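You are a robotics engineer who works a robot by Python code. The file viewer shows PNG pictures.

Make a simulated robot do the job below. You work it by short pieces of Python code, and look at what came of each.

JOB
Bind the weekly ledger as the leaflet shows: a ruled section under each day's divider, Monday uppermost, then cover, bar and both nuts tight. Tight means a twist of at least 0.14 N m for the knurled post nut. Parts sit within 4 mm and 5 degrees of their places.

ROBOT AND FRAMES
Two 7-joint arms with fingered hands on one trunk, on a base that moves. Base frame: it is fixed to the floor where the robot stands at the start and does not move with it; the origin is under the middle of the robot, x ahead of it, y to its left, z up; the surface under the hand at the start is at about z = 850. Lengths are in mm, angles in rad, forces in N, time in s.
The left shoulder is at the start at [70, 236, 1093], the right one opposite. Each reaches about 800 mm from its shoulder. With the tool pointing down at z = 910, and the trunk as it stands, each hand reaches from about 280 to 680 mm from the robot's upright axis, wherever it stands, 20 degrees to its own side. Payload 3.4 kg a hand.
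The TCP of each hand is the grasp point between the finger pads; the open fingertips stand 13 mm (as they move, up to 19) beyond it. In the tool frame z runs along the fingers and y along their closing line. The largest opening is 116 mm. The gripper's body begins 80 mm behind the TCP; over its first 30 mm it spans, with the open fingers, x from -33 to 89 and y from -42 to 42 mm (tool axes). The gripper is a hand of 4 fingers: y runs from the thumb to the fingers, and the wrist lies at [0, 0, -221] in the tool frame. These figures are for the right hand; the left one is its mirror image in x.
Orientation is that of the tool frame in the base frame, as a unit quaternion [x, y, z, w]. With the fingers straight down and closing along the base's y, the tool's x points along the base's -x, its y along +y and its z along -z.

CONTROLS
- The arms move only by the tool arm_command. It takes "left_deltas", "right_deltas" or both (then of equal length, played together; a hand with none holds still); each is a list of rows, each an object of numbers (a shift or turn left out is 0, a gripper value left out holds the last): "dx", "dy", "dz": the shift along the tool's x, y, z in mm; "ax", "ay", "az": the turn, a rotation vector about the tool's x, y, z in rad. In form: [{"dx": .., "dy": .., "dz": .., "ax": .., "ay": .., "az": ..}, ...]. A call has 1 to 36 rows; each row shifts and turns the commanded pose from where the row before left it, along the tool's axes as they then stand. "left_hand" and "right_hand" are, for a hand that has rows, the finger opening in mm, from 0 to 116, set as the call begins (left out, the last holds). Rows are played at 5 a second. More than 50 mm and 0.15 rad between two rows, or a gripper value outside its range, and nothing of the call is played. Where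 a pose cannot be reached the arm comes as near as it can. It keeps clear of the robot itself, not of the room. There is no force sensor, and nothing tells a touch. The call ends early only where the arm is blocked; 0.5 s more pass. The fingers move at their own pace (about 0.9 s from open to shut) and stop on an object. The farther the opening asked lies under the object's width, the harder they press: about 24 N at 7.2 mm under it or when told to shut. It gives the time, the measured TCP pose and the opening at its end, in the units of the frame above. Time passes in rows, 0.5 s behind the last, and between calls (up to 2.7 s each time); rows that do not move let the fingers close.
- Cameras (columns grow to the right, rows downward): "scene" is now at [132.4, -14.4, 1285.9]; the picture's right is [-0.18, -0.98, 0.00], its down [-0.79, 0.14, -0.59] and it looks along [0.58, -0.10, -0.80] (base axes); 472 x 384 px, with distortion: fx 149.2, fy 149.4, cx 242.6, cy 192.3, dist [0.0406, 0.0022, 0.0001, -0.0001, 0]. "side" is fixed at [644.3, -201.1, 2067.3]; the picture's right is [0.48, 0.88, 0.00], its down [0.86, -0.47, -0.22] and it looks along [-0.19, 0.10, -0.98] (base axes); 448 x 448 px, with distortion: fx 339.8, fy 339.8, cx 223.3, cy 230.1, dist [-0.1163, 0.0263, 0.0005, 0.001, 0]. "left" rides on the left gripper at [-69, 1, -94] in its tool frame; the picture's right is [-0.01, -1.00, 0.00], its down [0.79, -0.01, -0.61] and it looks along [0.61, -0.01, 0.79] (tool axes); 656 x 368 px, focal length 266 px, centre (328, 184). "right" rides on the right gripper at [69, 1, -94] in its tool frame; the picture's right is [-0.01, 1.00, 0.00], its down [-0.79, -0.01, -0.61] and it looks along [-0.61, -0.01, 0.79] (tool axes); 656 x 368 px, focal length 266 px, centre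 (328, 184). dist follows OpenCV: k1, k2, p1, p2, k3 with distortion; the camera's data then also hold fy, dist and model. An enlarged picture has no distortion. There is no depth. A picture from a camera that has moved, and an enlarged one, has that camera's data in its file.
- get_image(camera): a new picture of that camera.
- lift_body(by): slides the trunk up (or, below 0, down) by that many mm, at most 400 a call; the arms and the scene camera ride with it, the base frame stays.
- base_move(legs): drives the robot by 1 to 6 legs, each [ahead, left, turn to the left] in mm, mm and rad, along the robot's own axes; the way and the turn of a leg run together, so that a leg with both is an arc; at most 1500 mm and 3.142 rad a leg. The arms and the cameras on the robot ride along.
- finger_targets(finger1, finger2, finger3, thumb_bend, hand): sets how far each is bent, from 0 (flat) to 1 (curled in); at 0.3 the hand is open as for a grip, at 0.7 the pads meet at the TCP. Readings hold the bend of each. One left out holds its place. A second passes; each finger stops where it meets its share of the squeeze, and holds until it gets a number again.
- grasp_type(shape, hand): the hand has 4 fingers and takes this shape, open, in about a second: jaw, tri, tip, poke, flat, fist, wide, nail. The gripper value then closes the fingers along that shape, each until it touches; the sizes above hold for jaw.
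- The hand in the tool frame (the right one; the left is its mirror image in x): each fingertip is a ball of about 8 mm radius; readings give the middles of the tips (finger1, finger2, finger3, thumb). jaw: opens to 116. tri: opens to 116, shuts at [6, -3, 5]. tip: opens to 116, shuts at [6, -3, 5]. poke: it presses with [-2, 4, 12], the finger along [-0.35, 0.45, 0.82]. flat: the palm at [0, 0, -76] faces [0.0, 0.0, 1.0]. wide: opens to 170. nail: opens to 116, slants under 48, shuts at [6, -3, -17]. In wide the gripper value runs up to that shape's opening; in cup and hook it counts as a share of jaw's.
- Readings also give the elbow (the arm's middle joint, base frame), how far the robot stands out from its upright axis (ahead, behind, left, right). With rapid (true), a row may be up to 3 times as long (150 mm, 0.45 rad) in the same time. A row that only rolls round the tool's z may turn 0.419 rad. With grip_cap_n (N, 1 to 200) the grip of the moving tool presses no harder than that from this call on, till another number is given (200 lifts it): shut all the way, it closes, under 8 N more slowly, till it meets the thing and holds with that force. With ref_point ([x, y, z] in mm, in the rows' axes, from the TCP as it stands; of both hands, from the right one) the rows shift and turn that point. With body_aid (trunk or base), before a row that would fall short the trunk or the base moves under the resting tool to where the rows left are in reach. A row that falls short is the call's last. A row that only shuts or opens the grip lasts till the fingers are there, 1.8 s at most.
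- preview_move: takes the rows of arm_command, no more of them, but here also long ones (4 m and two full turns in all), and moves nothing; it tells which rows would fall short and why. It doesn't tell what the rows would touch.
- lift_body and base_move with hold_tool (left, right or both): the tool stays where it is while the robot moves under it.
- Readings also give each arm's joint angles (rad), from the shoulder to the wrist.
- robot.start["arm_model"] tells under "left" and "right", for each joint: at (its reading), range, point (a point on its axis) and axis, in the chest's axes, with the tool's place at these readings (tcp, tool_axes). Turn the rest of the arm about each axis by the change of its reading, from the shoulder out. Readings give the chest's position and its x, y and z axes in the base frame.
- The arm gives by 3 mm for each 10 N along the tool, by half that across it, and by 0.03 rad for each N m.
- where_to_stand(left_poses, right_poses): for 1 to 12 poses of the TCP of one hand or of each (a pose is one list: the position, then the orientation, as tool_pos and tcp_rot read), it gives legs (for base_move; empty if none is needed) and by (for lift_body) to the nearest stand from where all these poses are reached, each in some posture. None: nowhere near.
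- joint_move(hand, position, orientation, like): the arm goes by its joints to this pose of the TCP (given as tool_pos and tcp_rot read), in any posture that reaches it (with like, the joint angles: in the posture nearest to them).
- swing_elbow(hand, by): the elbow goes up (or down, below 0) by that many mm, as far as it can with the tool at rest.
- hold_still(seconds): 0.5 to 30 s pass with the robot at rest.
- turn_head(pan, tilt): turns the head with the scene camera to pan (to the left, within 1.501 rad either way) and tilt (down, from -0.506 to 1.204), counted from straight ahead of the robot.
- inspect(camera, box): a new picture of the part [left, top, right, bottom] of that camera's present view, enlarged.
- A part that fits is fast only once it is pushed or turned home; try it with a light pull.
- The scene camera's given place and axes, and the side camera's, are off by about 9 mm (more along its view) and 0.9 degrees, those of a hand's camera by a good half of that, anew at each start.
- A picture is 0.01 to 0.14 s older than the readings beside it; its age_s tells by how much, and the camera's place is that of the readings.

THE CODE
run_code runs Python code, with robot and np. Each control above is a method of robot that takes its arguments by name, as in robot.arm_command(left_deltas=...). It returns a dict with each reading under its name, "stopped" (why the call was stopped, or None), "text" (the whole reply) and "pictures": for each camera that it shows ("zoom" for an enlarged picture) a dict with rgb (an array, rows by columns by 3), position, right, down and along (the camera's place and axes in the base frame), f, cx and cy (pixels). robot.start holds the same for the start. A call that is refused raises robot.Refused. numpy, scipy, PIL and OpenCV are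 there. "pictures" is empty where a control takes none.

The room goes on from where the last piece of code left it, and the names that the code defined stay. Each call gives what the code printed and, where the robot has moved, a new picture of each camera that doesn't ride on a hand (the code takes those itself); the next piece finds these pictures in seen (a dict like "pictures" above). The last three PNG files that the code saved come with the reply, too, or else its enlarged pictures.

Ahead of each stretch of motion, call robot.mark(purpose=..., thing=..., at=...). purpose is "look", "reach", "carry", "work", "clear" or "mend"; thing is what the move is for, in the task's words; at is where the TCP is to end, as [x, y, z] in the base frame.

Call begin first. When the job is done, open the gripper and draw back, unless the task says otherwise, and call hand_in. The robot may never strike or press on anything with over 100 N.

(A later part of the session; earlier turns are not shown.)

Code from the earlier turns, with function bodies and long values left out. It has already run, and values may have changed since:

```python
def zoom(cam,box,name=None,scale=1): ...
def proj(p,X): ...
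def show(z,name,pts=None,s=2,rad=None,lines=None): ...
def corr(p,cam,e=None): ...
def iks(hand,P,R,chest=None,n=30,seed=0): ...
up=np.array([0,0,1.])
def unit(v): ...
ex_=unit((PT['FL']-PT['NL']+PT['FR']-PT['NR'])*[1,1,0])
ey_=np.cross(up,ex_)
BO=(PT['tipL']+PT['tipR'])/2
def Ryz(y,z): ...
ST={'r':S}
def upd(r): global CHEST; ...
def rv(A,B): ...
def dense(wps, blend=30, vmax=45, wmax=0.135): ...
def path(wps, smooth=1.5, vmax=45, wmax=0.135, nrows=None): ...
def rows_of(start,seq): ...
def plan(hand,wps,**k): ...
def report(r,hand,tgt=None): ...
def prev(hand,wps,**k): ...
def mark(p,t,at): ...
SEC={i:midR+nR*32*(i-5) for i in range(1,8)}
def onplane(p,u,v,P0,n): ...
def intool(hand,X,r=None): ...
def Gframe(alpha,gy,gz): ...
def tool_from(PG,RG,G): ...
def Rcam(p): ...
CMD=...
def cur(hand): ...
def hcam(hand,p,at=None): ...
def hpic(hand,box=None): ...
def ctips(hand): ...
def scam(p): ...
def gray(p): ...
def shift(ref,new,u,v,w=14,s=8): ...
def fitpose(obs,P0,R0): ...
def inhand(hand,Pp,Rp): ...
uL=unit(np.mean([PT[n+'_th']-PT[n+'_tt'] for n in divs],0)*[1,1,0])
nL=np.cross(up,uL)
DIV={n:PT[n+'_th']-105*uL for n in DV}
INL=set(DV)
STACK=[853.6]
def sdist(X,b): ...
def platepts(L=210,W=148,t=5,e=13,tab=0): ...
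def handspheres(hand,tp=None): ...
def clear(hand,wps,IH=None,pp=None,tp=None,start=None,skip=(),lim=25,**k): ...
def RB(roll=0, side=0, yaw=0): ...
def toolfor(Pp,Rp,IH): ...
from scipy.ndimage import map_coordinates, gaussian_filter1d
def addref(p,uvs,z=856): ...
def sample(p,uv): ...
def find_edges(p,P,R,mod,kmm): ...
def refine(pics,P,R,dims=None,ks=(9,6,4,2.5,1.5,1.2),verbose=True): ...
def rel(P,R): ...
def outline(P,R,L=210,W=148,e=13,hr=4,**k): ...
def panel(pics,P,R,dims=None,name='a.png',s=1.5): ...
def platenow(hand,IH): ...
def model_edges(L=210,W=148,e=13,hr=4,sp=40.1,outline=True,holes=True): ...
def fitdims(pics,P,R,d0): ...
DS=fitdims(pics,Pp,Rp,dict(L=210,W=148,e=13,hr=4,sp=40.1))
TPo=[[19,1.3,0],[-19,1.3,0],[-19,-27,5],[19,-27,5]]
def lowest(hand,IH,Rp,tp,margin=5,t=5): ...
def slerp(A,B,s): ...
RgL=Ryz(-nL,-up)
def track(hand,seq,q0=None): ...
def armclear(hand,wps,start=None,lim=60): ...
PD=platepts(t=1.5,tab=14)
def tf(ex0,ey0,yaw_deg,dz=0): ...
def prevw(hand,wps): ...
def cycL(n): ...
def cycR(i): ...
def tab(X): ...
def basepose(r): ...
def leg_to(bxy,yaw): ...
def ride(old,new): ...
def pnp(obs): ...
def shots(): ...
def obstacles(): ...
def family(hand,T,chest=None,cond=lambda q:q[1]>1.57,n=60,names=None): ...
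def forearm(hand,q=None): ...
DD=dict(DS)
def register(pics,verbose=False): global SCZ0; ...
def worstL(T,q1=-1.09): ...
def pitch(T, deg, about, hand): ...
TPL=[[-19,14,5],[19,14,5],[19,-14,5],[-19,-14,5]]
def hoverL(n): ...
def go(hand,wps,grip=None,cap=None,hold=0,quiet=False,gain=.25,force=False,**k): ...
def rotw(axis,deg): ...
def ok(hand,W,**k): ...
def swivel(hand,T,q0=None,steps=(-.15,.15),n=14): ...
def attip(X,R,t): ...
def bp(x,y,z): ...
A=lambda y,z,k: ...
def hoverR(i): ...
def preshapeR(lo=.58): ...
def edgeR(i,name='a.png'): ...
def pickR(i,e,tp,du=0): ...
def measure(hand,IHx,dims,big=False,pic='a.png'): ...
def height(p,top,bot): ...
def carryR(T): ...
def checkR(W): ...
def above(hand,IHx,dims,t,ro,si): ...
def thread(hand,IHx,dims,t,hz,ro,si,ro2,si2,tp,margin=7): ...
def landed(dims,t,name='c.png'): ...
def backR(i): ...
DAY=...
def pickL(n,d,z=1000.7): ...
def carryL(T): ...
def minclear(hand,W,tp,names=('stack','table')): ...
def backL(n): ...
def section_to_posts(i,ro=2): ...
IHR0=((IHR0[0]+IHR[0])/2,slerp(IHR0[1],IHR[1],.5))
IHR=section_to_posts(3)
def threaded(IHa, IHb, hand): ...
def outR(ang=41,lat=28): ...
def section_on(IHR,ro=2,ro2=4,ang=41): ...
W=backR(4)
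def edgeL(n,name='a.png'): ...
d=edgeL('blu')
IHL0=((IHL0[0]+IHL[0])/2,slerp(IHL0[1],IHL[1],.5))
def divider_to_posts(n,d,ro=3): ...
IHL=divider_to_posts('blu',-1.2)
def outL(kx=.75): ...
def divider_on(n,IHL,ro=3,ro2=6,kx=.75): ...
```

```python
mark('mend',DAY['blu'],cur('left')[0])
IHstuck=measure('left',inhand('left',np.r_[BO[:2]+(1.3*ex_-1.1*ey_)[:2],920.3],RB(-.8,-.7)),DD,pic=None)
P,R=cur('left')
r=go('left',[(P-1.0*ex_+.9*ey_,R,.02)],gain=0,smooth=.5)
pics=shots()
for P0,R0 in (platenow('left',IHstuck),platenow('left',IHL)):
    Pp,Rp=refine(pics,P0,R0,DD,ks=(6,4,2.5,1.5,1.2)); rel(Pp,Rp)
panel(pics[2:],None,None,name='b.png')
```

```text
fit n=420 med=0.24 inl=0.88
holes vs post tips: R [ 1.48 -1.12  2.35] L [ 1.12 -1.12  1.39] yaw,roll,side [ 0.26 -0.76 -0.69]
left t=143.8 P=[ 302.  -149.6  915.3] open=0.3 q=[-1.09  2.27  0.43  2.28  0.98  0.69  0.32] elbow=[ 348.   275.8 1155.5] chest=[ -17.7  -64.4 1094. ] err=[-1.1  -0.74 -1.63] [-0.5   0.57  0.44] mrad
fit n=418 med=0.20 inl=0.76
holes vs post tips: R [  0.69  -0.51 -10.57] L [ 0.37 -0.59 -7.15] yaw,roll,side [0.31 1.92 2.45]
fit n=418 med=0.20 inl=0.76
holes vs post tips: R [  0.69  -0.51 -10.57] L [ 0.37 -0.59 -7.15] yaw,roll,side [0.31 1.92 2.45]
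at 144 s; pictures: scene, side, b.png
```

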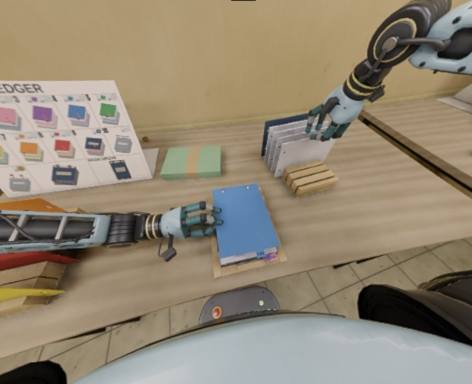

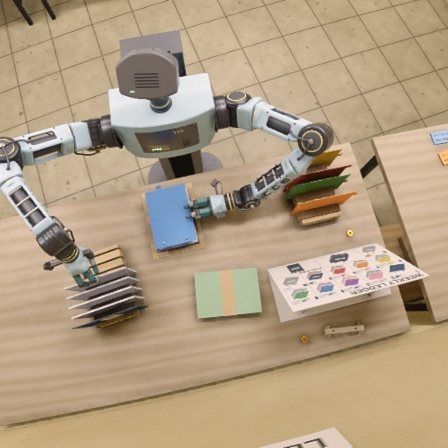

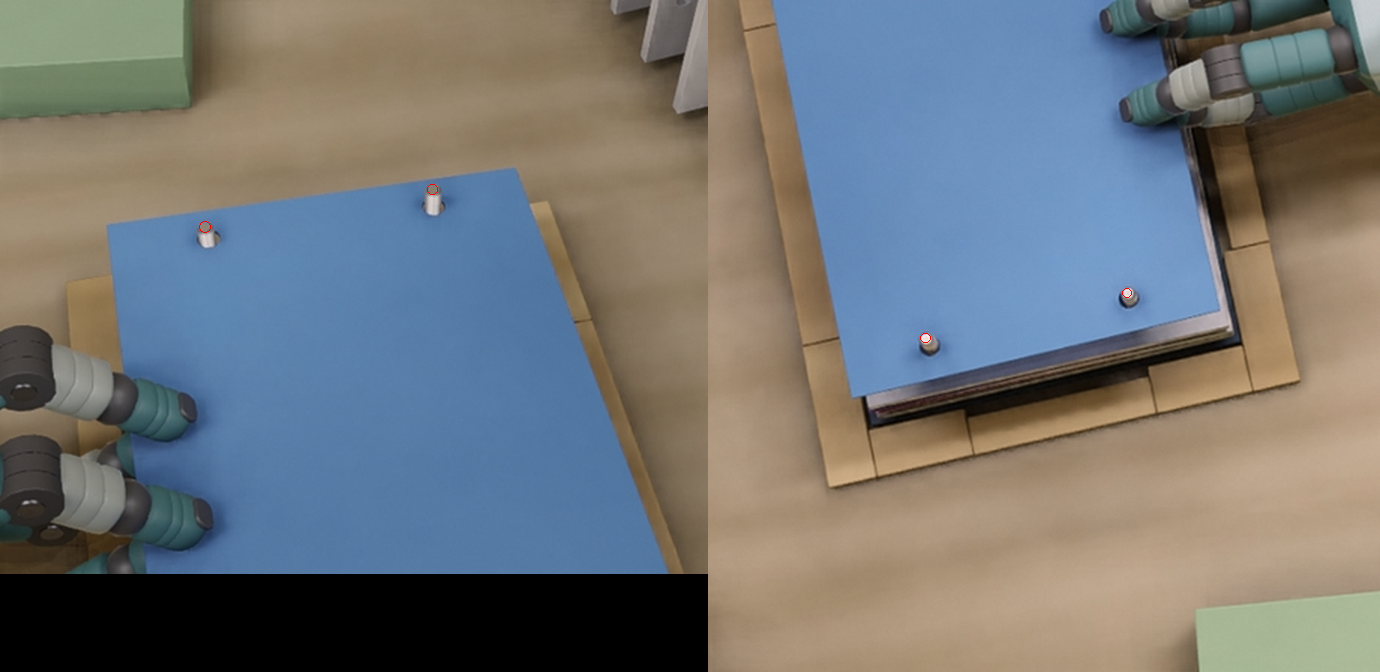

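```python
W=outL(); mark('clear',DAY['blu'],W[-1][0]); go('left',W,grip=12,gain=.2,smooth=1)
Pp,Rp=landed(DD,1.5)
z=corr(zoom('side',[265,135,375,245]),'side'); show(z,'a.png',s=1.5,lines=[[DIV[n]-105*uL,DIV[n]+105*uL] for n in INL])
```

```text
drop 13 [19, 35, 39, 33]
left t=146.3 P=[ 286.8 -106.2  906.5] open=13.0 q=[-0.59  2.5   0.2   2.37  0.59  0.58  0.85] elbow=[ 311.8  241.6 1262.9] chest=[ -17.9  -64.5 1093.9] err=[-0.62 -1.24 -0.03] [ 2.43 -5.9   0.05] mrad
fit n=410 med=0.29 inl=0.78
holes vs post tips: R [ -0.64  -0.41 -44.43] L [ -1.07  -0.41 -44.14] yaw,roll,side [ 0.31 -0.26  0.21]
centre offset [-0.86 -0.9 ] top z 874.166307605314 873.3147977510197
at 146 s; pictures: scene, side, c.png, a.png
```

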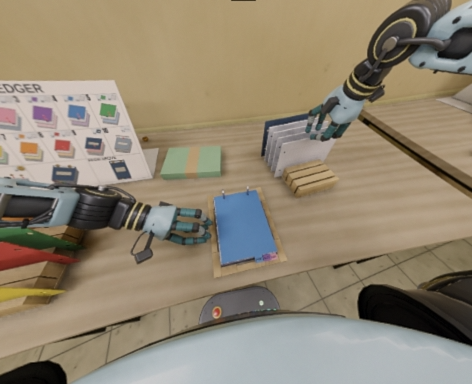

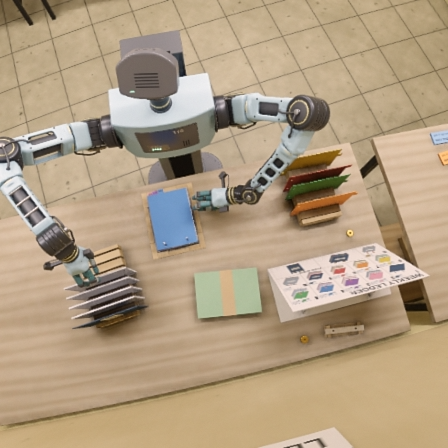

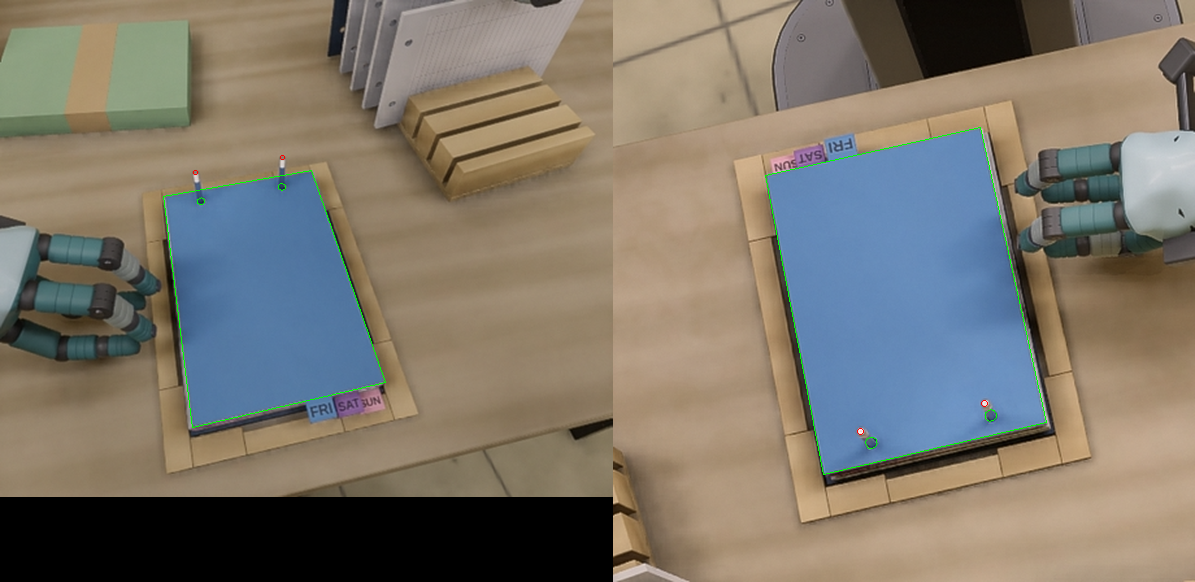

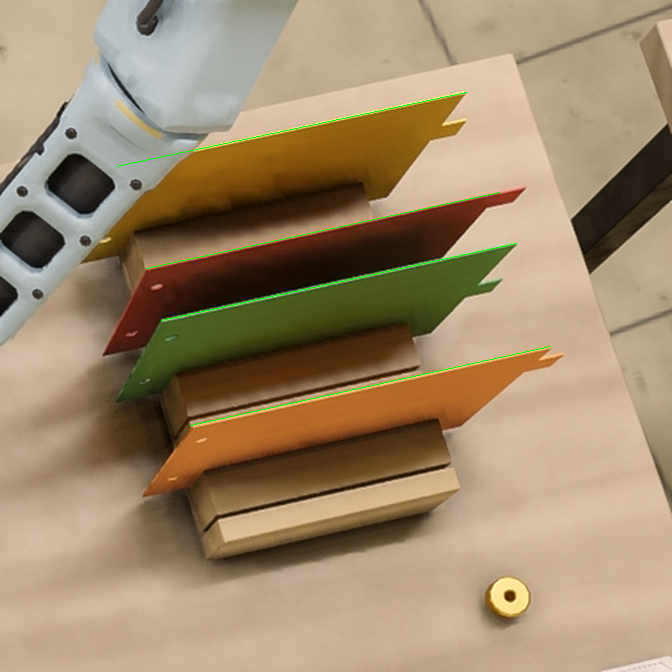

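```python
STACK[0]=874.0
W=backL('grn'); clear('left',W,lim=25); armclear('left',W,lim=25); r=go('left',W,grip=7,gain=.4)
IHR0=((2*IHR0[0]+IHR[0])/3,slerp(IHR0[1],IHR[1],.33))
IHR=section_to_posts(4); print(IHR)
```

```text
{('hand', 'red'): (17.6, 59), ('hand', 'grn'): (13.1, 59)}
forearm {} end q [ 0.45  2.22 -0.4   1.86 -0.98  1.53  0.05] elbow [ 149.41  365.72 1246.15]
left t=150.3 P=[ 447.4  290.2 1030.4] open=6.8 q=[ 0.6   2.03 -0.38  1.86 -1.13  1.71  0.14] elbow=[ 161.6  388.8 1196.4] chest=[ -17.8  -62.7 1092.1] err=[ 2.42 -0.98  1.56] [-1.2   1.6  -5.46] mrad
far face at [4.9 4. ] tips [-12.18 -12.92  15.59  15.29] [1020.18 1021.41 1025.42 1025.42]
right t=151.5 P=[ 367.3 -513.7  987.3] open=13.7 q=[-0.56  2.09  0.67  1.86 -1.28  1.19  0.45] elbow=[  -4.4 -555.8 1211. ] chest=[ -17.8  -62.8 1092.1] err=[-0.12  2.37 -0.69] [ 1.6  -1.71 -2.17] mrad
[0.75, 0.75, 0.65, 0.69] [[18.5, -0.3, -2.1], [-19.3, 1.0, -2.7], [-18.8, -15.0, 5.9], [18.4, -12.3, 6.2]] 0.6
{('plate', 'sec5'): (22.5, 0), ('plate', 'rackR'): (10.8, 14), ('plate', 'post-1'): (17.7, 59), ('plate', 'post1'): (16.2, 59)}
right t=157.6 P=[ 268.4 -268.4  950.6] open=0.1 q=[-0.73  1.76  0.47  2.28 -0.31  0.77  1.5 ] elbow=[ -52.3 -580.6 1127.7] chest=[ -18.4  -62.9 1093.9] err=[ 0.22 -1.08 -1.01] [-1.66  0.46 -2.65] mrad
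{}
fit n=415 med=0.15 inl=0.98
holes vs post tips: R [-0.03 -1.17 14.69] L [ 0.81 -1.68  5.74] yaw,roll,side [-1.42  7.23 -6.48]
(array([-92.12,  -3.86,  58.49]), array([[-0.99, -0.04, -0.16],
       [-0.17,  0.27,  0.95],
       [ 0.  ,  0.96, -0.27]]))
at 158 s; pictures: scene, side, a.png
```

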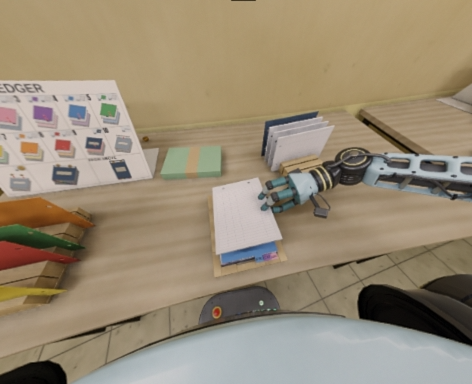

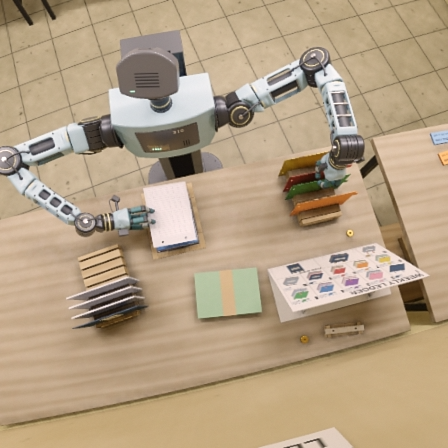

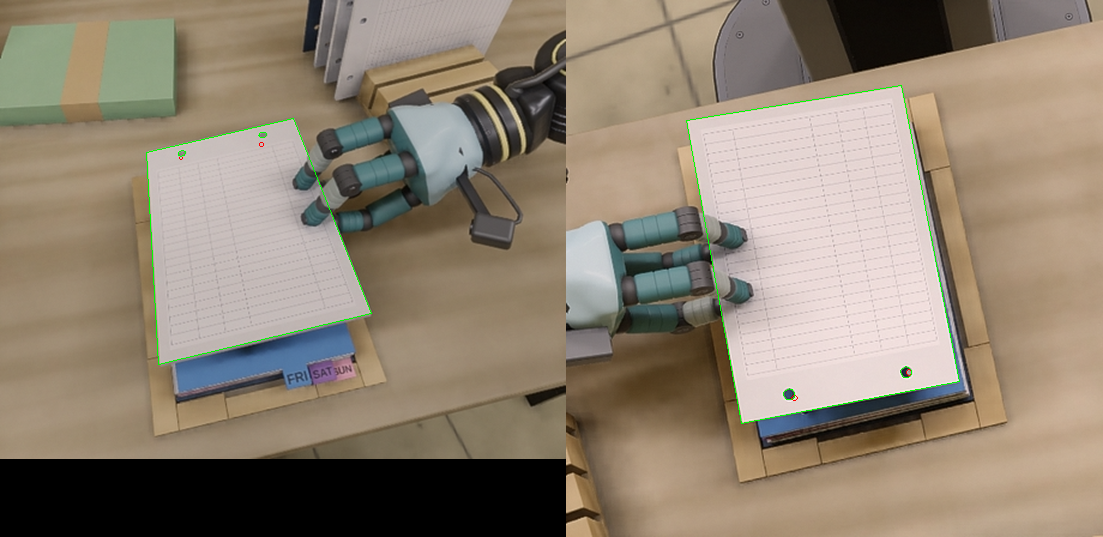

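```python
print(ST['r']['right_fingertips'],ST['r']['right_bend'])
def above(hand,IHx,dims,t,ro,si,extra=0):
    hz=t+2.5+extra+40*abs(np.sin(np.radians(si)))
    go(hand,[(*toolfor(BO+[0,0,hz],RB(ro,si),IHx),.5)],gain=0,smooth=1,quiet=True)
    IH2=measure(hand,IHx,dims,pic=None); return IH2,hz
def handgap(hand,IHx,dz,ro,si,tp):
    P,R=toolfor(BO+[0,0,dz],RB(ro,si),IHx); hs=handspheres(hand,tp); X=hs[:,:3]@R.T+P; B=obstacles()
    return min((sdist(X,B[b])-hs[:,3]).min() for b in ('stack','table','rackR'))
def tgt(dz,ro,si,t,IHx,off=(0,0)):
    Rp=RB(ro,si); n=Rp[:,2]*[1,1,0]; return toolfor(BO+[0,0,dz]+n*t/2+off[0]*ex_+off[1]*ey_,Rp,IHx)
def enter(hand,IHx,dims,t,hz,ro,si,ro1=None):
    ro1=ro if ro1 is None else ro1
    z1=-2-40*abs(np.sin(np.radians(si)))
    go(hand,[(*tgt(hz-.7,ro,si,t,IHx),.04),(*tgt(z1,ro1,si,t,IHx),.12)],gain=0,smooth=1,quiet=True)
    IH2=measure(hand,IHx,dims,pic='b.png'); threaded(IHx,IH2,hand); return IH2
def sink(hand,IHx,dims,t,ro2,si2,tp,margin=7):
    dz,why=lowest(hand,IHx,RB(ro2,si2),tp,margin=margin,t=t); print('lowest',dz,why)
    go(hand,[(*tgt(dz,ro2,si2,t,IHx),.25)],gain=0,smooth=1,quiet=True); print(forearm(hand))
    IH2=measure(hand,IHx,dims,pic='b.png'); threaded(IHx,IH2,hand); return IH2
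IHR,hz=above('right',IHR,DS,5.,3,-1,extra=1); print(IHR)
for ro in (4,6,8): print(ro,lowest('right',IHR,RB(ro,-4),TPo,margin=6))
```

```text
[[20.0, 4.8, 0.1], [-19.1, -1.7, -2.9], [-19.2, -16.4, 7.0], [17.7, -10.1, 5.3]] [0.73, 0.76, 0.64, 0.69]
fit n=420 med=0.18 inl=0.97
holes vs post tips: R [ 0.32 -0.12  8.09] L [ 0.43 -0.24  3.84] yaw,roll,side [-0.27  3.59 -3.05]
(array([-92.13,  -7.04,  59.24]), array([[-0.98, -0.04, -0.17],
       [-0.18,  0.23,  0.96],
       [ 0.  ,  0.97, -0.24]]))
4 (np.float64(-11.5), 'stack')
6 (np.float64(-15.0), 'stack')
8 (np.float64(-18.5), 'stack')
at 159 s; pictures: scene, side, 440_zoom.png, 441_zoom.png, 442_zoom.png
```

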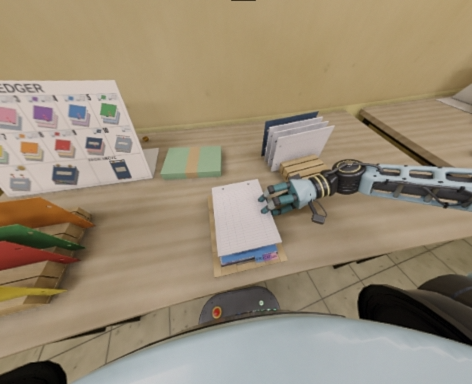

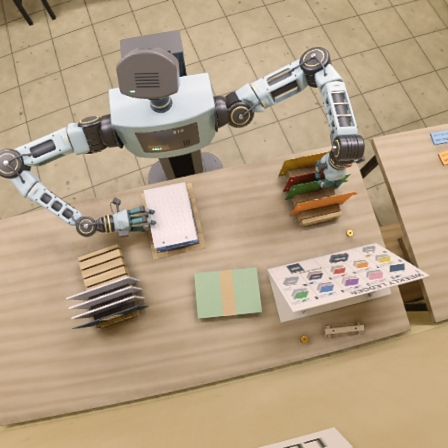

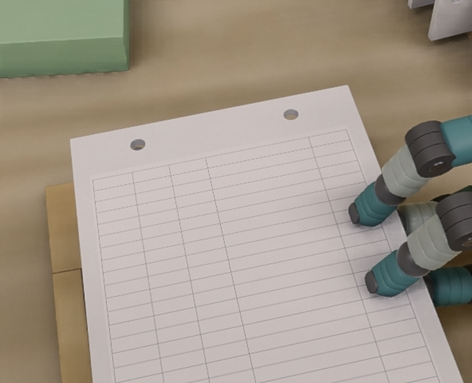

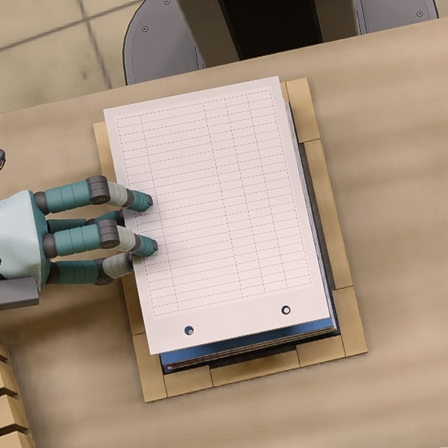

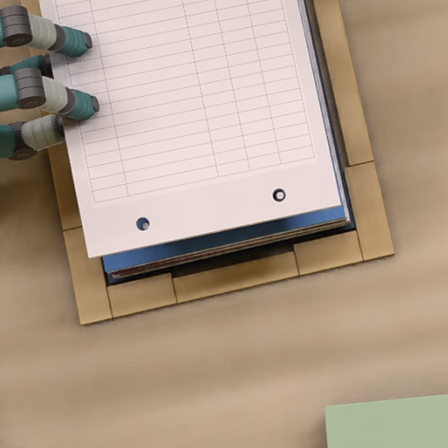

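```python
IH3=enter('right',IHR,DS,5.,6.5,3.5,-3)
print(ST['r']['right_fingertips'])
IH3=sink('right',IH3,DS,5.,6,-4,TPo,margin=6)
outR(41); Pp,Rp=landed(DS,5.)
```

```text
fit n=419 med=0.22 inl=0.87
holes vs post tips: R [-0.28  0.07 -1.86] L [-0.76 -0.06 -6.28] yaw,roll,side [ 0.14  3.67 -3.18]
moved in hand 0.7 mm 0.3 deg
[[20.0, 4.8, 0.1], [-19.1, -1.7, -2.9], [-19.2, -16.4, 7.0], [18.0, -8.8, 5.4]]
lowest -14.5 stack
{}
fit n=423 med=0.23 inl=0.85
holes vs post tips: R [  0.29   0.05 -11.82] L [ -0.35  -0.15 -17.37] yaw,roll,side [ 0.04  6.03 -4.  ]
moved in hand 0.4 mm 0.0 deg
fit n=421 med=0.19 inl=0.86
holes vs post tips: R [ -0.51   0.57 -39.22] L [ -0.96   0.57 -39.3 ] yaw,roll,side [ 0.33 -0.1  -0.06]
centre offset [-0.73  0.04] top z 879.1904069421269 878.8440453748891
at 164 s; pictures: scene, side, b.png, c.png
```

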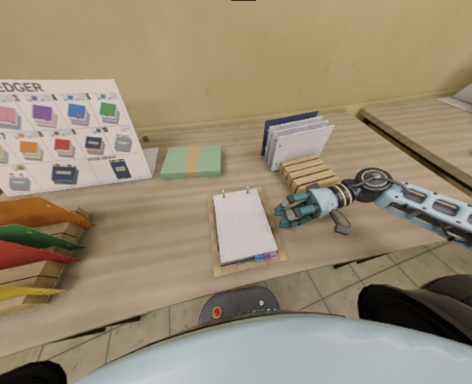

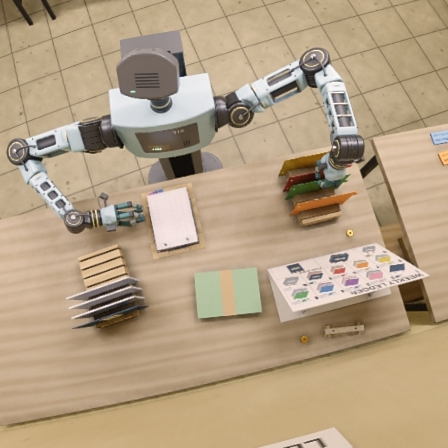

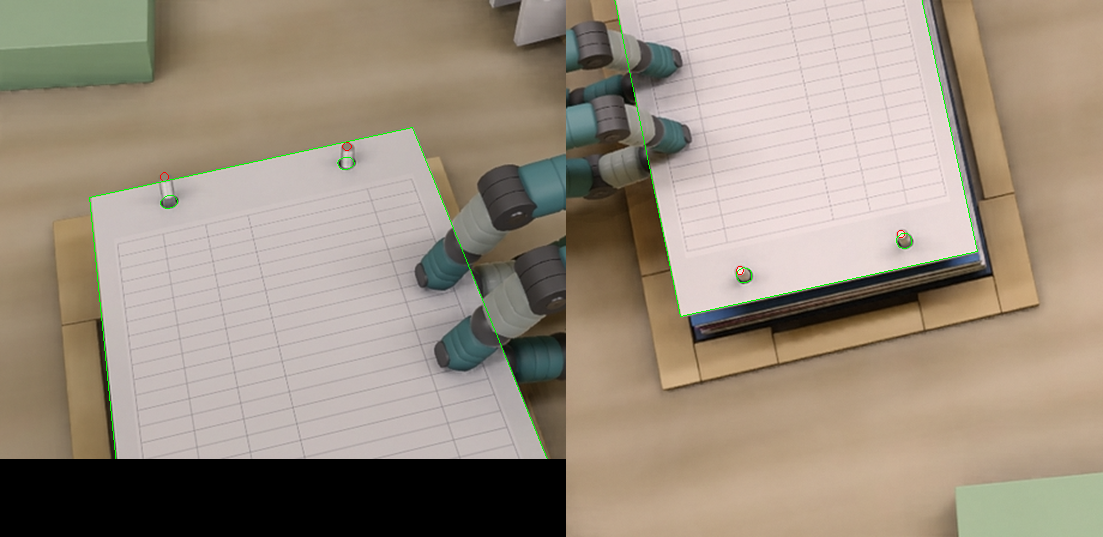

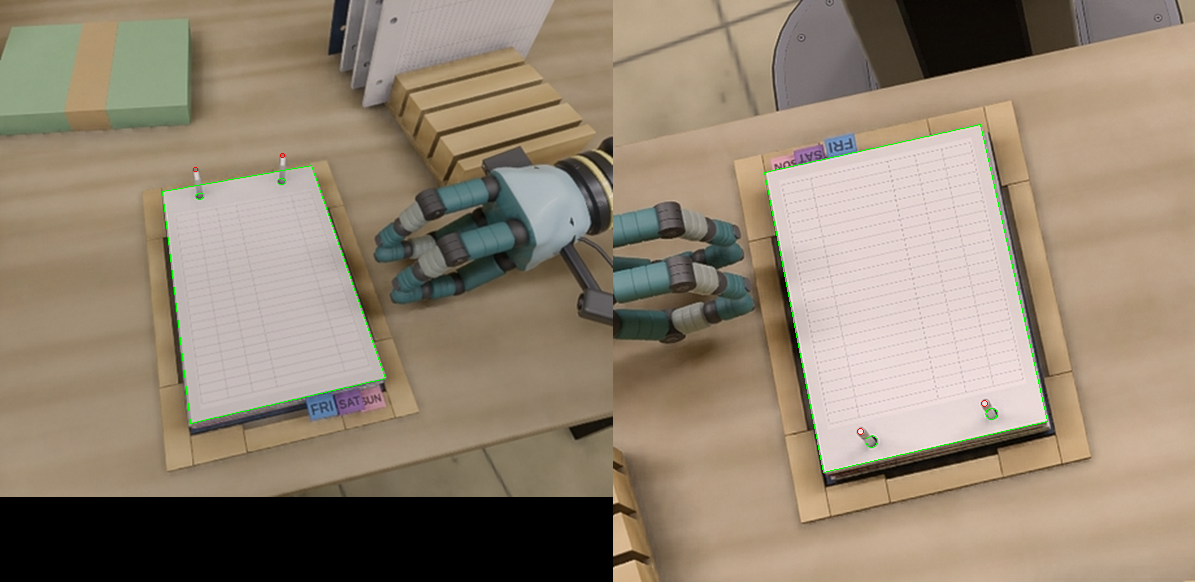

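```python
STACK[0]=879.1
W=backR(5); clear('right',W,lim=20); r=go('right',W,gain=.4); print(r['right_fingertips'])
d=edgeL('grn'); print(d)
```

```text
{('hand', 'sec5'): (7.6, 59), ('hand', 'sec6'): (13.8, 59)}
right t=168.8 P=[ 400.5 -520.3 1020.7] open=13.5 q=[-0.64  2.21  0.78  1.67 -1.19  1.24  0.38] elbow=[  25.1 -544.3 1225.1] chest=[ -16.4  -62.9 1093.3] err=[1.89 0.12 0.02] [1.06 1.24 2.32] mrad
[[19.3, 1.2, 1.2], [-18.9, 2.1, 0.6], [-18.6, -27.0, 4.5], [18.5, -26.5, 5.5]]
edge at [-2.6 -2.6] finger mid 0.06843734292497432
-2.6684373429249937
at 169 s; pictures: scene, side, a.png
```

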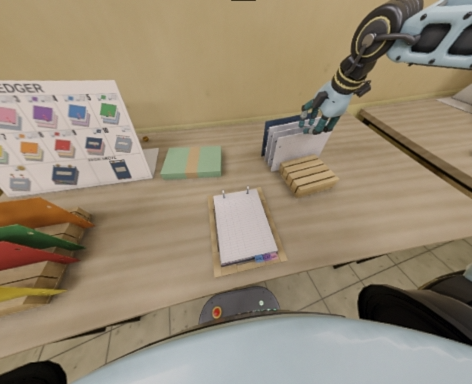

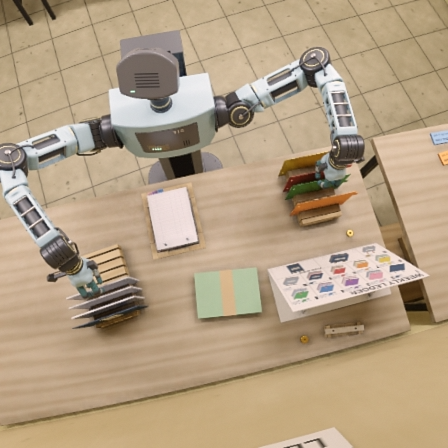

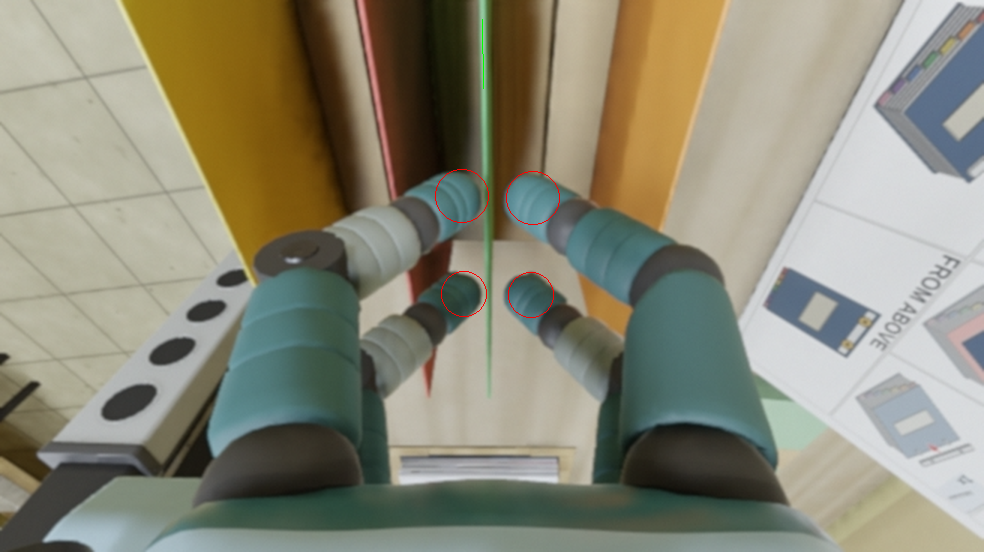

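```python
def divider_to_posts(n,d,ro=3):
    pickL(n,d)
    mark('carry',DAY[n],toolfor(BO+[0,0,-16],RB(7,8),IHL0)[0])
    W=carryL(toolfor(BO+[0,0,20],RB(ro,6),IHL0)); clear('left',W[2:],IHL0,PD,start=W[1][:2],lim=22)
    go('left',W,wmax=.12); print(forearm('left'))
    r=upd(robot.swing_elbow(hand='left',by=55)); print(r['left_joint angles'],forearm('left'))
    return measure('left',IHL0,DD,big=True,pic='a.png')
IHL=divider_to_posts('grn',-2.4)
IHL,hz=above('left',IHL,DD,1.5,3,4); print(forearm('left'),ST['r']['left_joint angles'])
for ro in (5,7,9): print(ro,lowest('left',IHL,RB(ro,8),TPL,margin=6,t=1.5))
```

```text
left t=170.1 P=[444.4 292.2 999.4] open=6.8 q=[ 0.64  2.04 -0.51  1.92 -1.16  1.61  0.14] elbow=[ 155.2  390.7 1196.2] chest=[ -16.3  -62.9 1093.3] err=[ 0.76  0.75 -1.3 ] [ 0.39  2.8  -5.46] mrad
[[-20.0, 6.8, 4.1], [18.5, 4.6, 4.1], [18.4, -6.2, 4.4], [-17.8, -5.2, 4.9]]
{('plate', 'rackL'): (15.3, 0), ('plate', 'post-1'): (14.0, 59)}
left t=177.2 P=[ 300.7 -148.5  949.6] open=0.0 q=[-1.16  2.04  0.62  2.35  0.71  0.55  0.53] elbow=[ 325.   324.  1124.2] chest=[ -17.6  -63.2 1091.5] err=[-0.51 -0.99  0.69] [ 3.07  5.63 -2.03] mrad
{'yel': 11, 'red': 5}
[-0.932, 2.279, 0.344, 2.346, 1.061, 0.74, 0.264] {'yel': 46, 'red': 29}
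fit n=419 med=0.20 inl=0.87
holes vs post tips: R [ 0.68  1.86 12.43] L [ 0.36  1.32 21.73] yaw,roll,side [0.7  4.03 6.69]
fit n=417 med=0.23 inl=0.88
holes vs post tips: R [0.33 0.84 3.73] L [0.61 0.63 9.46] yaw,roll,side [-0.01  2.68  4.11]
{'yel': 37, 'red': 12, 'table': 49} [-1.058, 2.288, 0.38, 2.286, 1.04, 0.803, 0.194]
5 (np.float64(-12.5), 'stack')
7 (np.float64(-15.5), 'stack')
9 (np.float64(-18.0), 'stack')
at 179 s; pictures: scene, side, a.png
```

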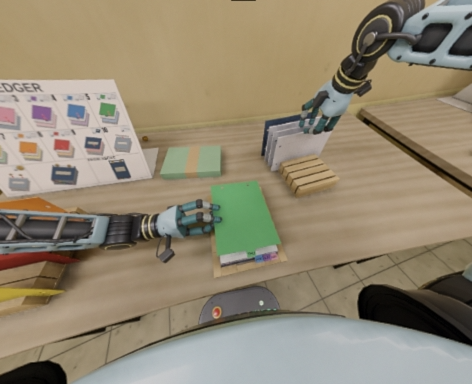

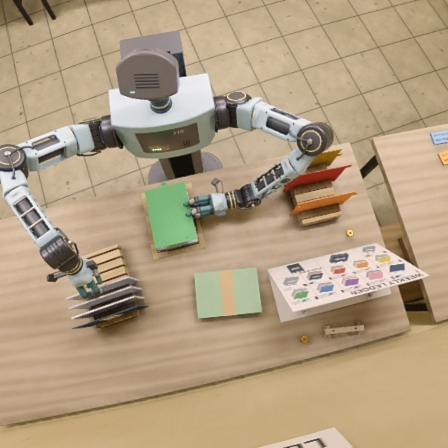

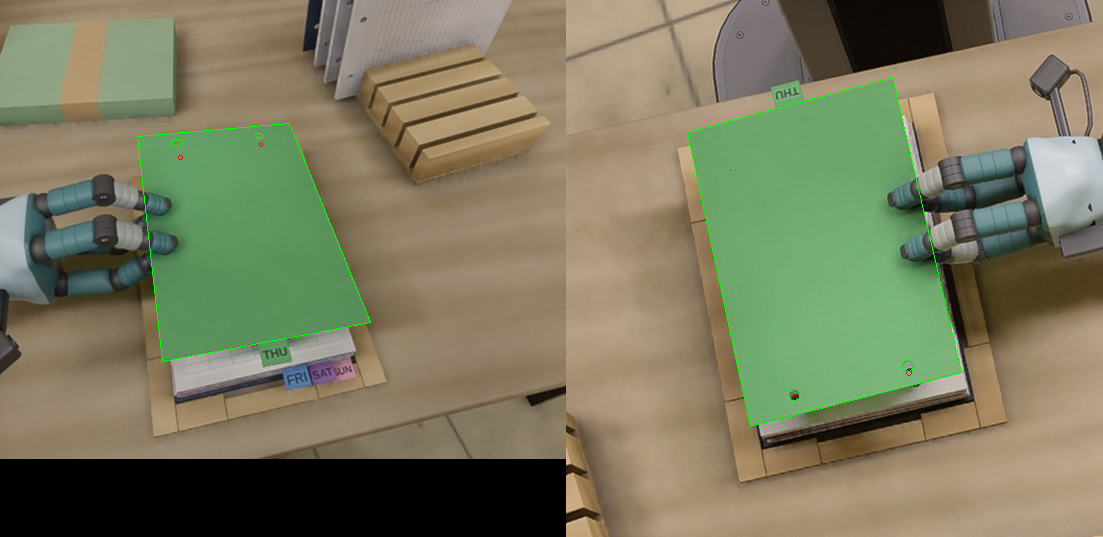

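```python
def divider_finish(n,IHL,hz,ro=3,ro1=None,ro2=7,si=4,margin=6,kx=.72):
    IH3=enter('left',IHL,DD,1.5,hz,ro,si,ro1)
    IH3=sink('left',IH3,DD,1.5,ro2,8,TPL,margin=margin)
    W=outL(kx); mark('clear',DAY[n],W[-1][0]); go('left',W,grip=12,gain=.2,smooth=1,quiet=True)
    return landed(DD,1.5)
Pp,Rp=divider_finish('grn',IHL,hz)
```

```text
fit n=417 med=0.24 inl=0.84
holes vs post tips: R [ 0.66 -0.68 -8.11] L [ 0.64 -0.87 -2.67] yaw,roll,side [0.21 2.79 3.9 ]
moved in hand 1.1 mm 0.3 deg
lowest -17.5 stack
{'yel': 45, 'red': 19, 'table': 52}
fit n=409 med=0.20 inl=0.81
holes vs post tips: R [ -0.55   0.69 -22.71] L [  1.04  -0.05 -11.97] yaw,roll,side [-0.18  7.1   7.77]
moved in hand 0.5 mm 0.3 deg
drop 10 [18, 35, 39, 33]
fit n=409 med=0.33 inl=0.73
holes vs post tips: R [ -0.66  -0.36 -37.84] L [ -1.11  -0.36 -37.46] yaw,roll,side [ 0.32 -0.44  0.27]
centre offset [-0.88 -0.88] top z 880.8035039011596 879.3469125746697
at 185 s; pictures: scene, side, b.png, c.png
```

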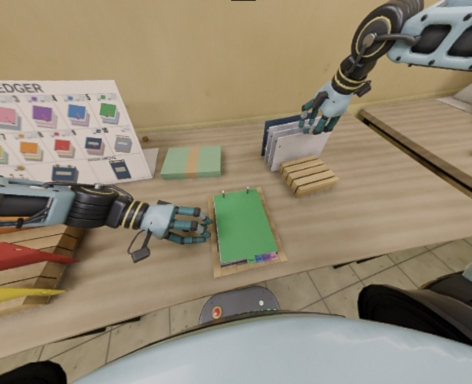

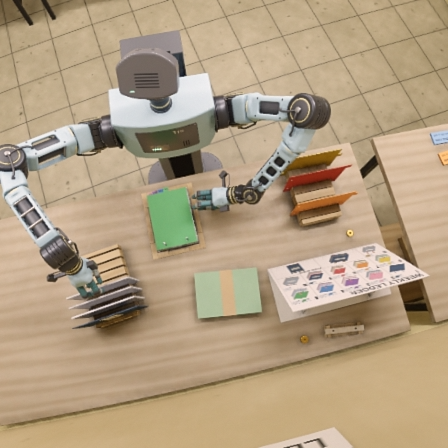

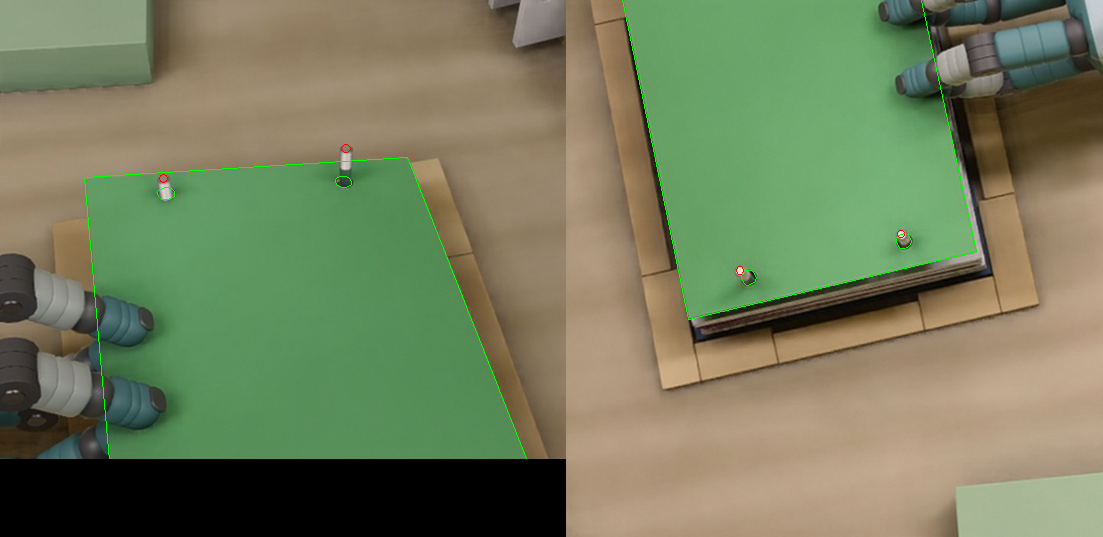

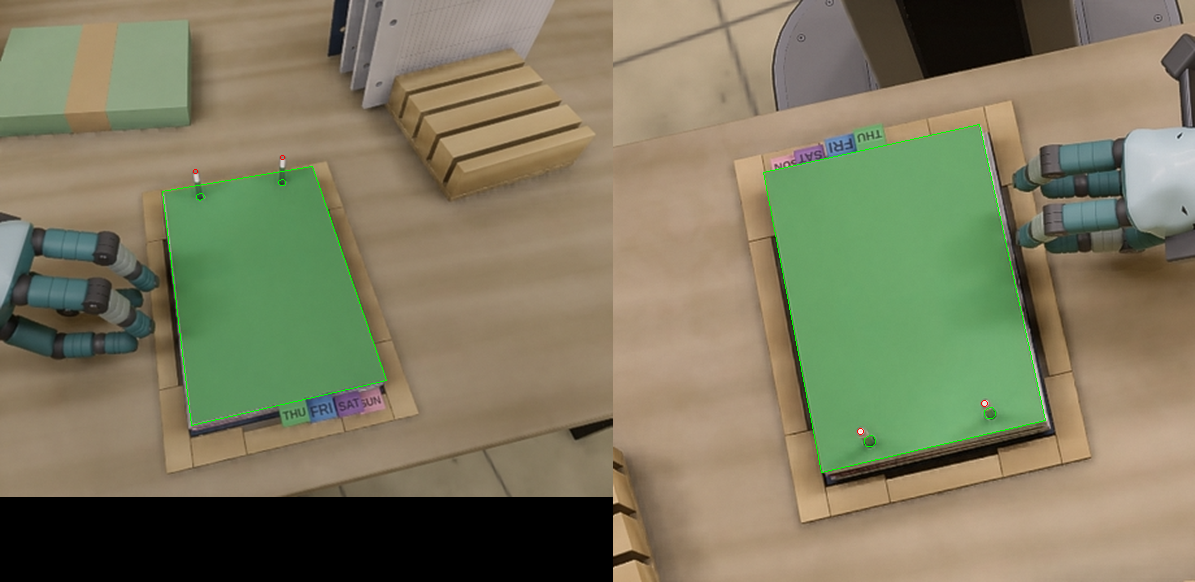

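```python
STACK[0]=880.6
def hoverL(n): return (DIV[n]-.8*nL+[0,0,22],RgL)
W=backL('yel'); clear('left',W,lim=25); armclear('left',W,lim=25); r=go('left',W,grip=7,gain=.4)
def section_to_posts(i,ro=2):
    mark('reach','ruled section',SEC[i]-[0,0,17])
    e,tp=edgeR(i,name=None)
    assert abs(e-3.9)<3.5
    pickR(i,e,tp)
    mark('carry','ruled section',toolfor(BO+[0,0,-12],RB(7,-4),IHR0)[0])
    W=carryR(toolfor(BO+[0,0,28],RB(ro,-1),IHR0)); checkR(W)
    r=go('right',W,wmax=.12); print(forearm('right'),r['right_fingertips'],r['right_bend'])
    return measure('right',IHR0,DS,big=True)
IHR=section_to_posts(5); print(IHR)
```

```text
{('hand', 'yel'): (13.3, 59)}
forearm {} end q [ 0.93  2.4  -0.74  2.13 -1.    1.6  -0.03] elbow [  51.8   369.94 1224.71]
left t=188.7 P=[ 351.7  319.2 1027.9] open=7.8 q=[ 1.05  2.31 -0.77  2.13 -1.07  1.71  0.04] elbow=[  56.9  384.4 1198.6] chest=[ -18.7  -62.1 1092.3] err=[ 0.62  1.35 -0.84] [3.59 5.21 1.74] mrad
far face at [3.8 3.4] tips [-10.55 -11.62  17.2   17.08] [1019.16 1019.46 1025.03 1023.91]
right t=189.8 P=[ 397.1 -521.6  988.4] open=13.5 q=[-0.69  2.17  0.76  1.72 -1.25  1.19  0.41] elbow=[  25.  -551.7 1210.5] chest=[ -18.7  -62.2 1092.3] err=[-1.54 -1.34 -0.48] [ 0.63 -2.28 -0.07] mrad
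[0.75, 0.75, 0.65, 0.69] [[19.3, 0.1, -2.0], [-18.8, -0.4, -2.0], [-18.8, -14.9, 6.0], [19.2, -13.5, 7.0]] 1.8
{('plate', 'sec6'): (23.5, 0), ('plate', 'rackR'): (11.2, 16), ('plate', 'post-1'): (23.7, 59), ('plate', 'post1'): (22.2, 59)}
right t=195.9 P=[ 268.4 -266.5  957.7] open=0.9 q=[-0.76  1.74  0.53  2.28 -0.35  0.78  1.56] elbow=[ -58.3 -581.4 1117.9] chest=[ -17.6  -62.2 1092.4] err=[0.22 0.82 0.09] [-1.5   1.57 -4.3 ] mrad
{} [[18.6, 0.9, -2.5], [-19.2, -1.8, -2.3], [-18.0, -16.1, 7.1], [18.9, -13.8, 7.2]] [0.75, 0.76, 0.64, 0.7]
fit n=417 med=0.15 inl=0.96
holes vs post tips: R [ 1.34  2.36 28.58] L [ 1.15  2.33 26.27] yaw,roll,side [ 0.06  2.49 -1.66]
(array([-93.53,   7.51,  57.48]), array([[-1.  , -0.03, -0.07],
       [-0.08,  0.35,  0.93],
       [-0.  ,  0.94, -0.35]]))
at 196 s; pictures: scene, side, a.png
```

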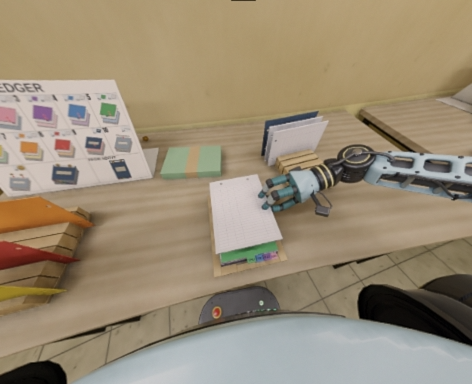

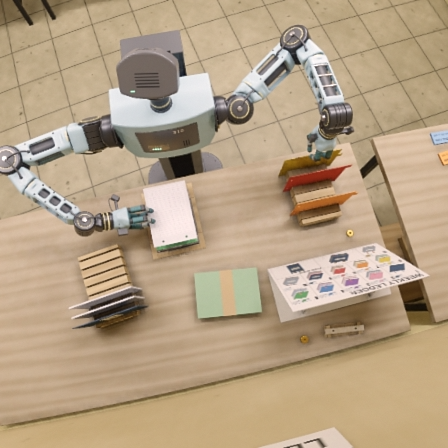

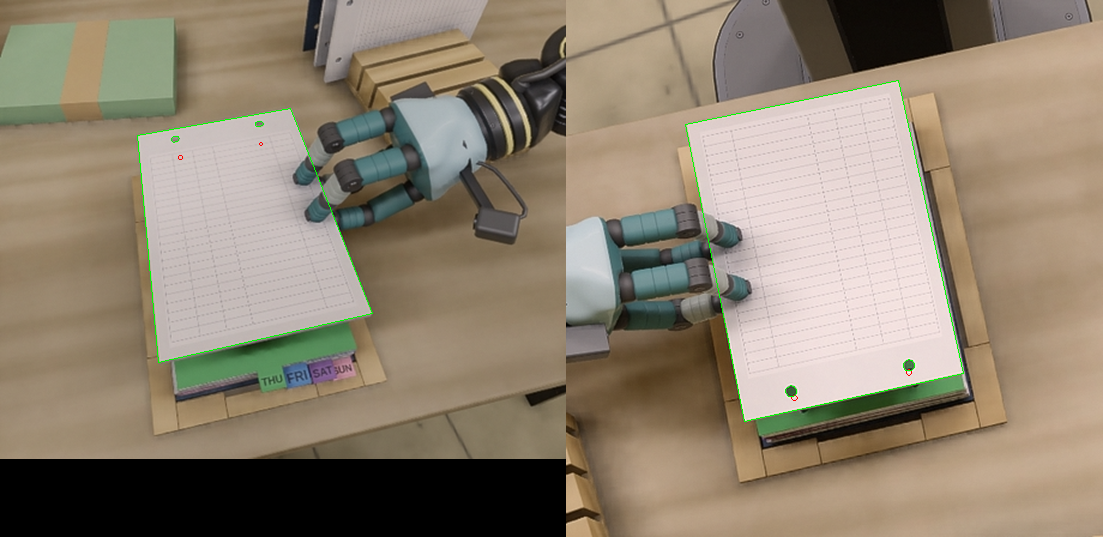

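```python
IHR,hz=above('right',IHR,DS,5.,3,-1)
print([(ro,lowest('right',IHR,RB(ro,-4),TPo,margin=5)) for ro in (4,6,8)])
IH3=enter('right',IHR,DS,5.,hz,3,-1)
IH3=sink('right',IH3,DS,5.,6,-4,TPo,margin=5)
outR(41); Pp,Rp=landed(DS,5.)
```

```text
fit n=421 med=0.17 inl=0.95
holes vs post tips: R [-0.38  0.52  8.43] L [-0.52  0.5   6.67] yaw,roll,side [ 0.04  2.98 -1.27]
[(4, (np.float64(-13.0), 'stack')), (6, (np.float64(-15.5), 'stack')), (8, (np.float64(-18.0), 'stack'))]
fit n=417 med=0.23 inl=0.85
holes vs post tips: R [ 0.23  0.4  -1.94] L [ 0.13  0.39 -3.36] yaw,roll,side [ 0.02  2.85 -1.02]
moved in hand 0.4 mm 0.1 deg
lowest -15.5 stack
{}
fit n=416 med=0.21 inl=0.81
holes vs post tips: R [  1.32  -0.35 -12.04] L [  1.03  -0.52 -17.26] yaw,roll,side [-0.2   6.13 -3.76]
moved in hand 1.4 mm 0.4 deg
fit n=423 med=0.17 inl=0.87
holes vs post tips: R [ -0.1    1.12 -32.72] L [ -0.6    1.11 -32.66] yaw,roll,side [ 0.36 -0.08  0.05]
centre offset [-0.35  0.54] top z 885.7645936458324 885.4847159351783
at 203 s; pictures: scene, side, b.png, c.png
```

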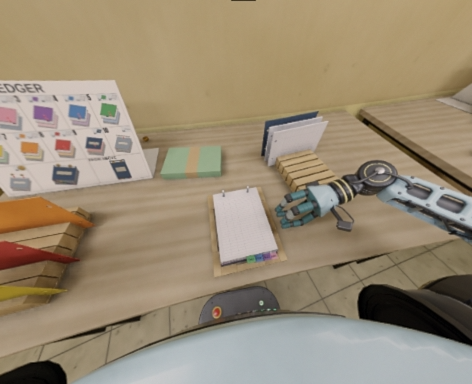

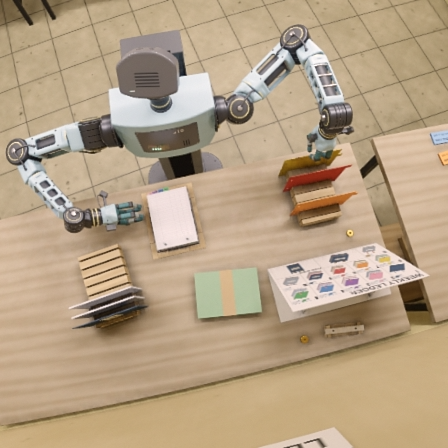

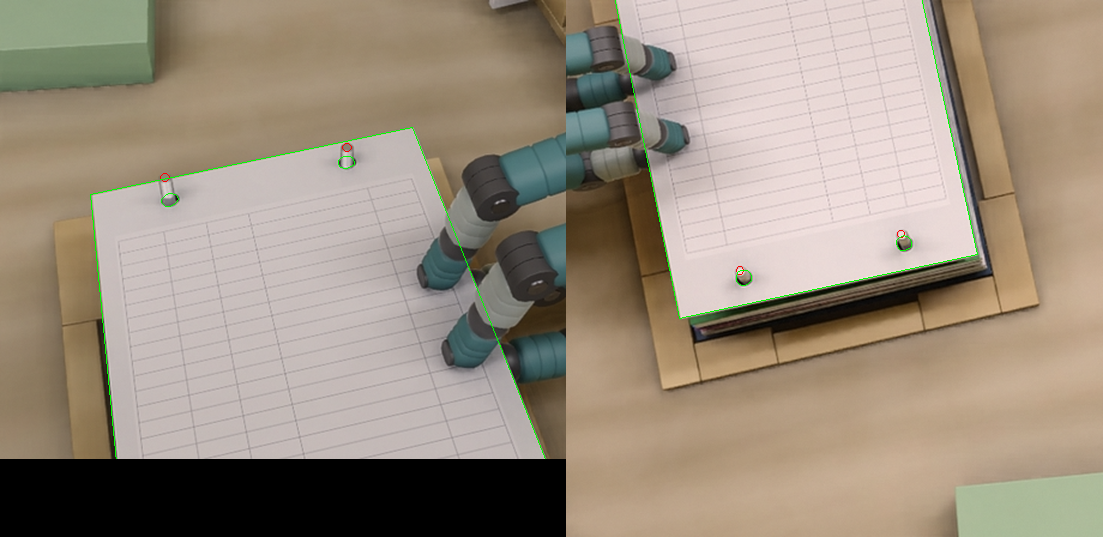

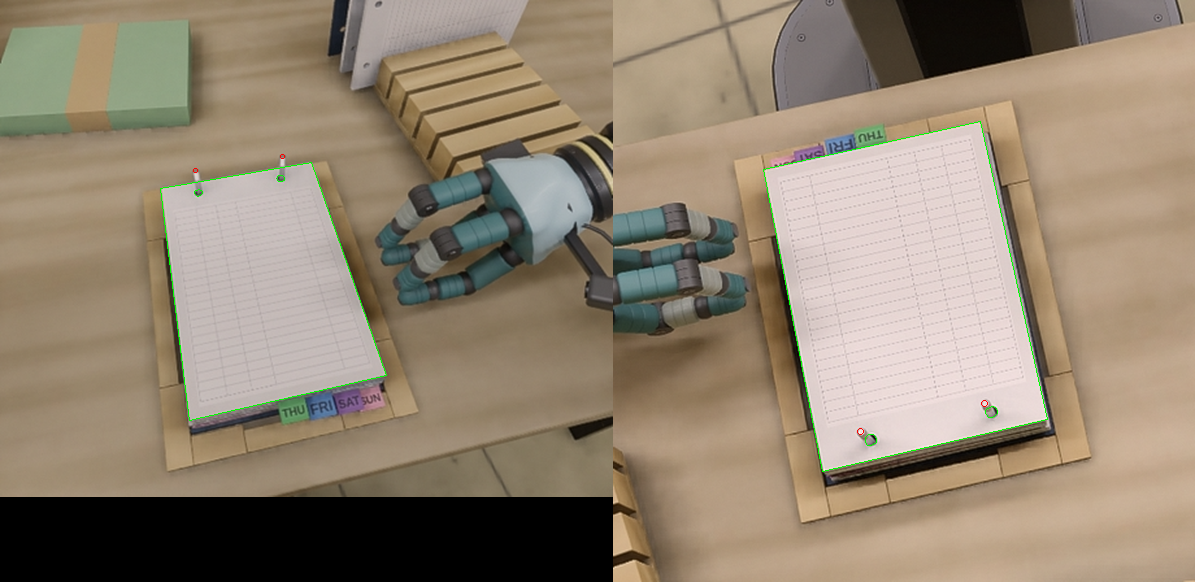

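```python
STACK[0]=885.7
W=backR(6); clear('right',W,lim=20); r=go('right',W,gain=.4); print(r['right_fingertips'])
d=edgeL('yel'); print(d)
```

```text
{('hand', 'sec6'): (7.7, 59), ('hand', 'sec7'): (14.7, 59)}
right t=207.0 P=[ 431.5 -524.8 1018.4] open=13.2 q=[-0.74  2.32  0.81  1.51 -1.14  1.22  0.32] elbow=[  57.1 -532.3 1232. ] chest=[ -17.6  -63.1 1094.2] err=[ 1.29  0.62 -2.28] [ 1.13  8.24 -3.57] mrad
[[18.8, 1.0, 1.0], [-18.7, 2.0, 0.4], [-18.9, -27.1, 4.6], [17.6, -26.4, 3.8]]
edge at [-2.7 -2.9] finger mid -2.5172700556764007
-0.1827299443236181
at 207 s; pictures: scene, side, a.png
```

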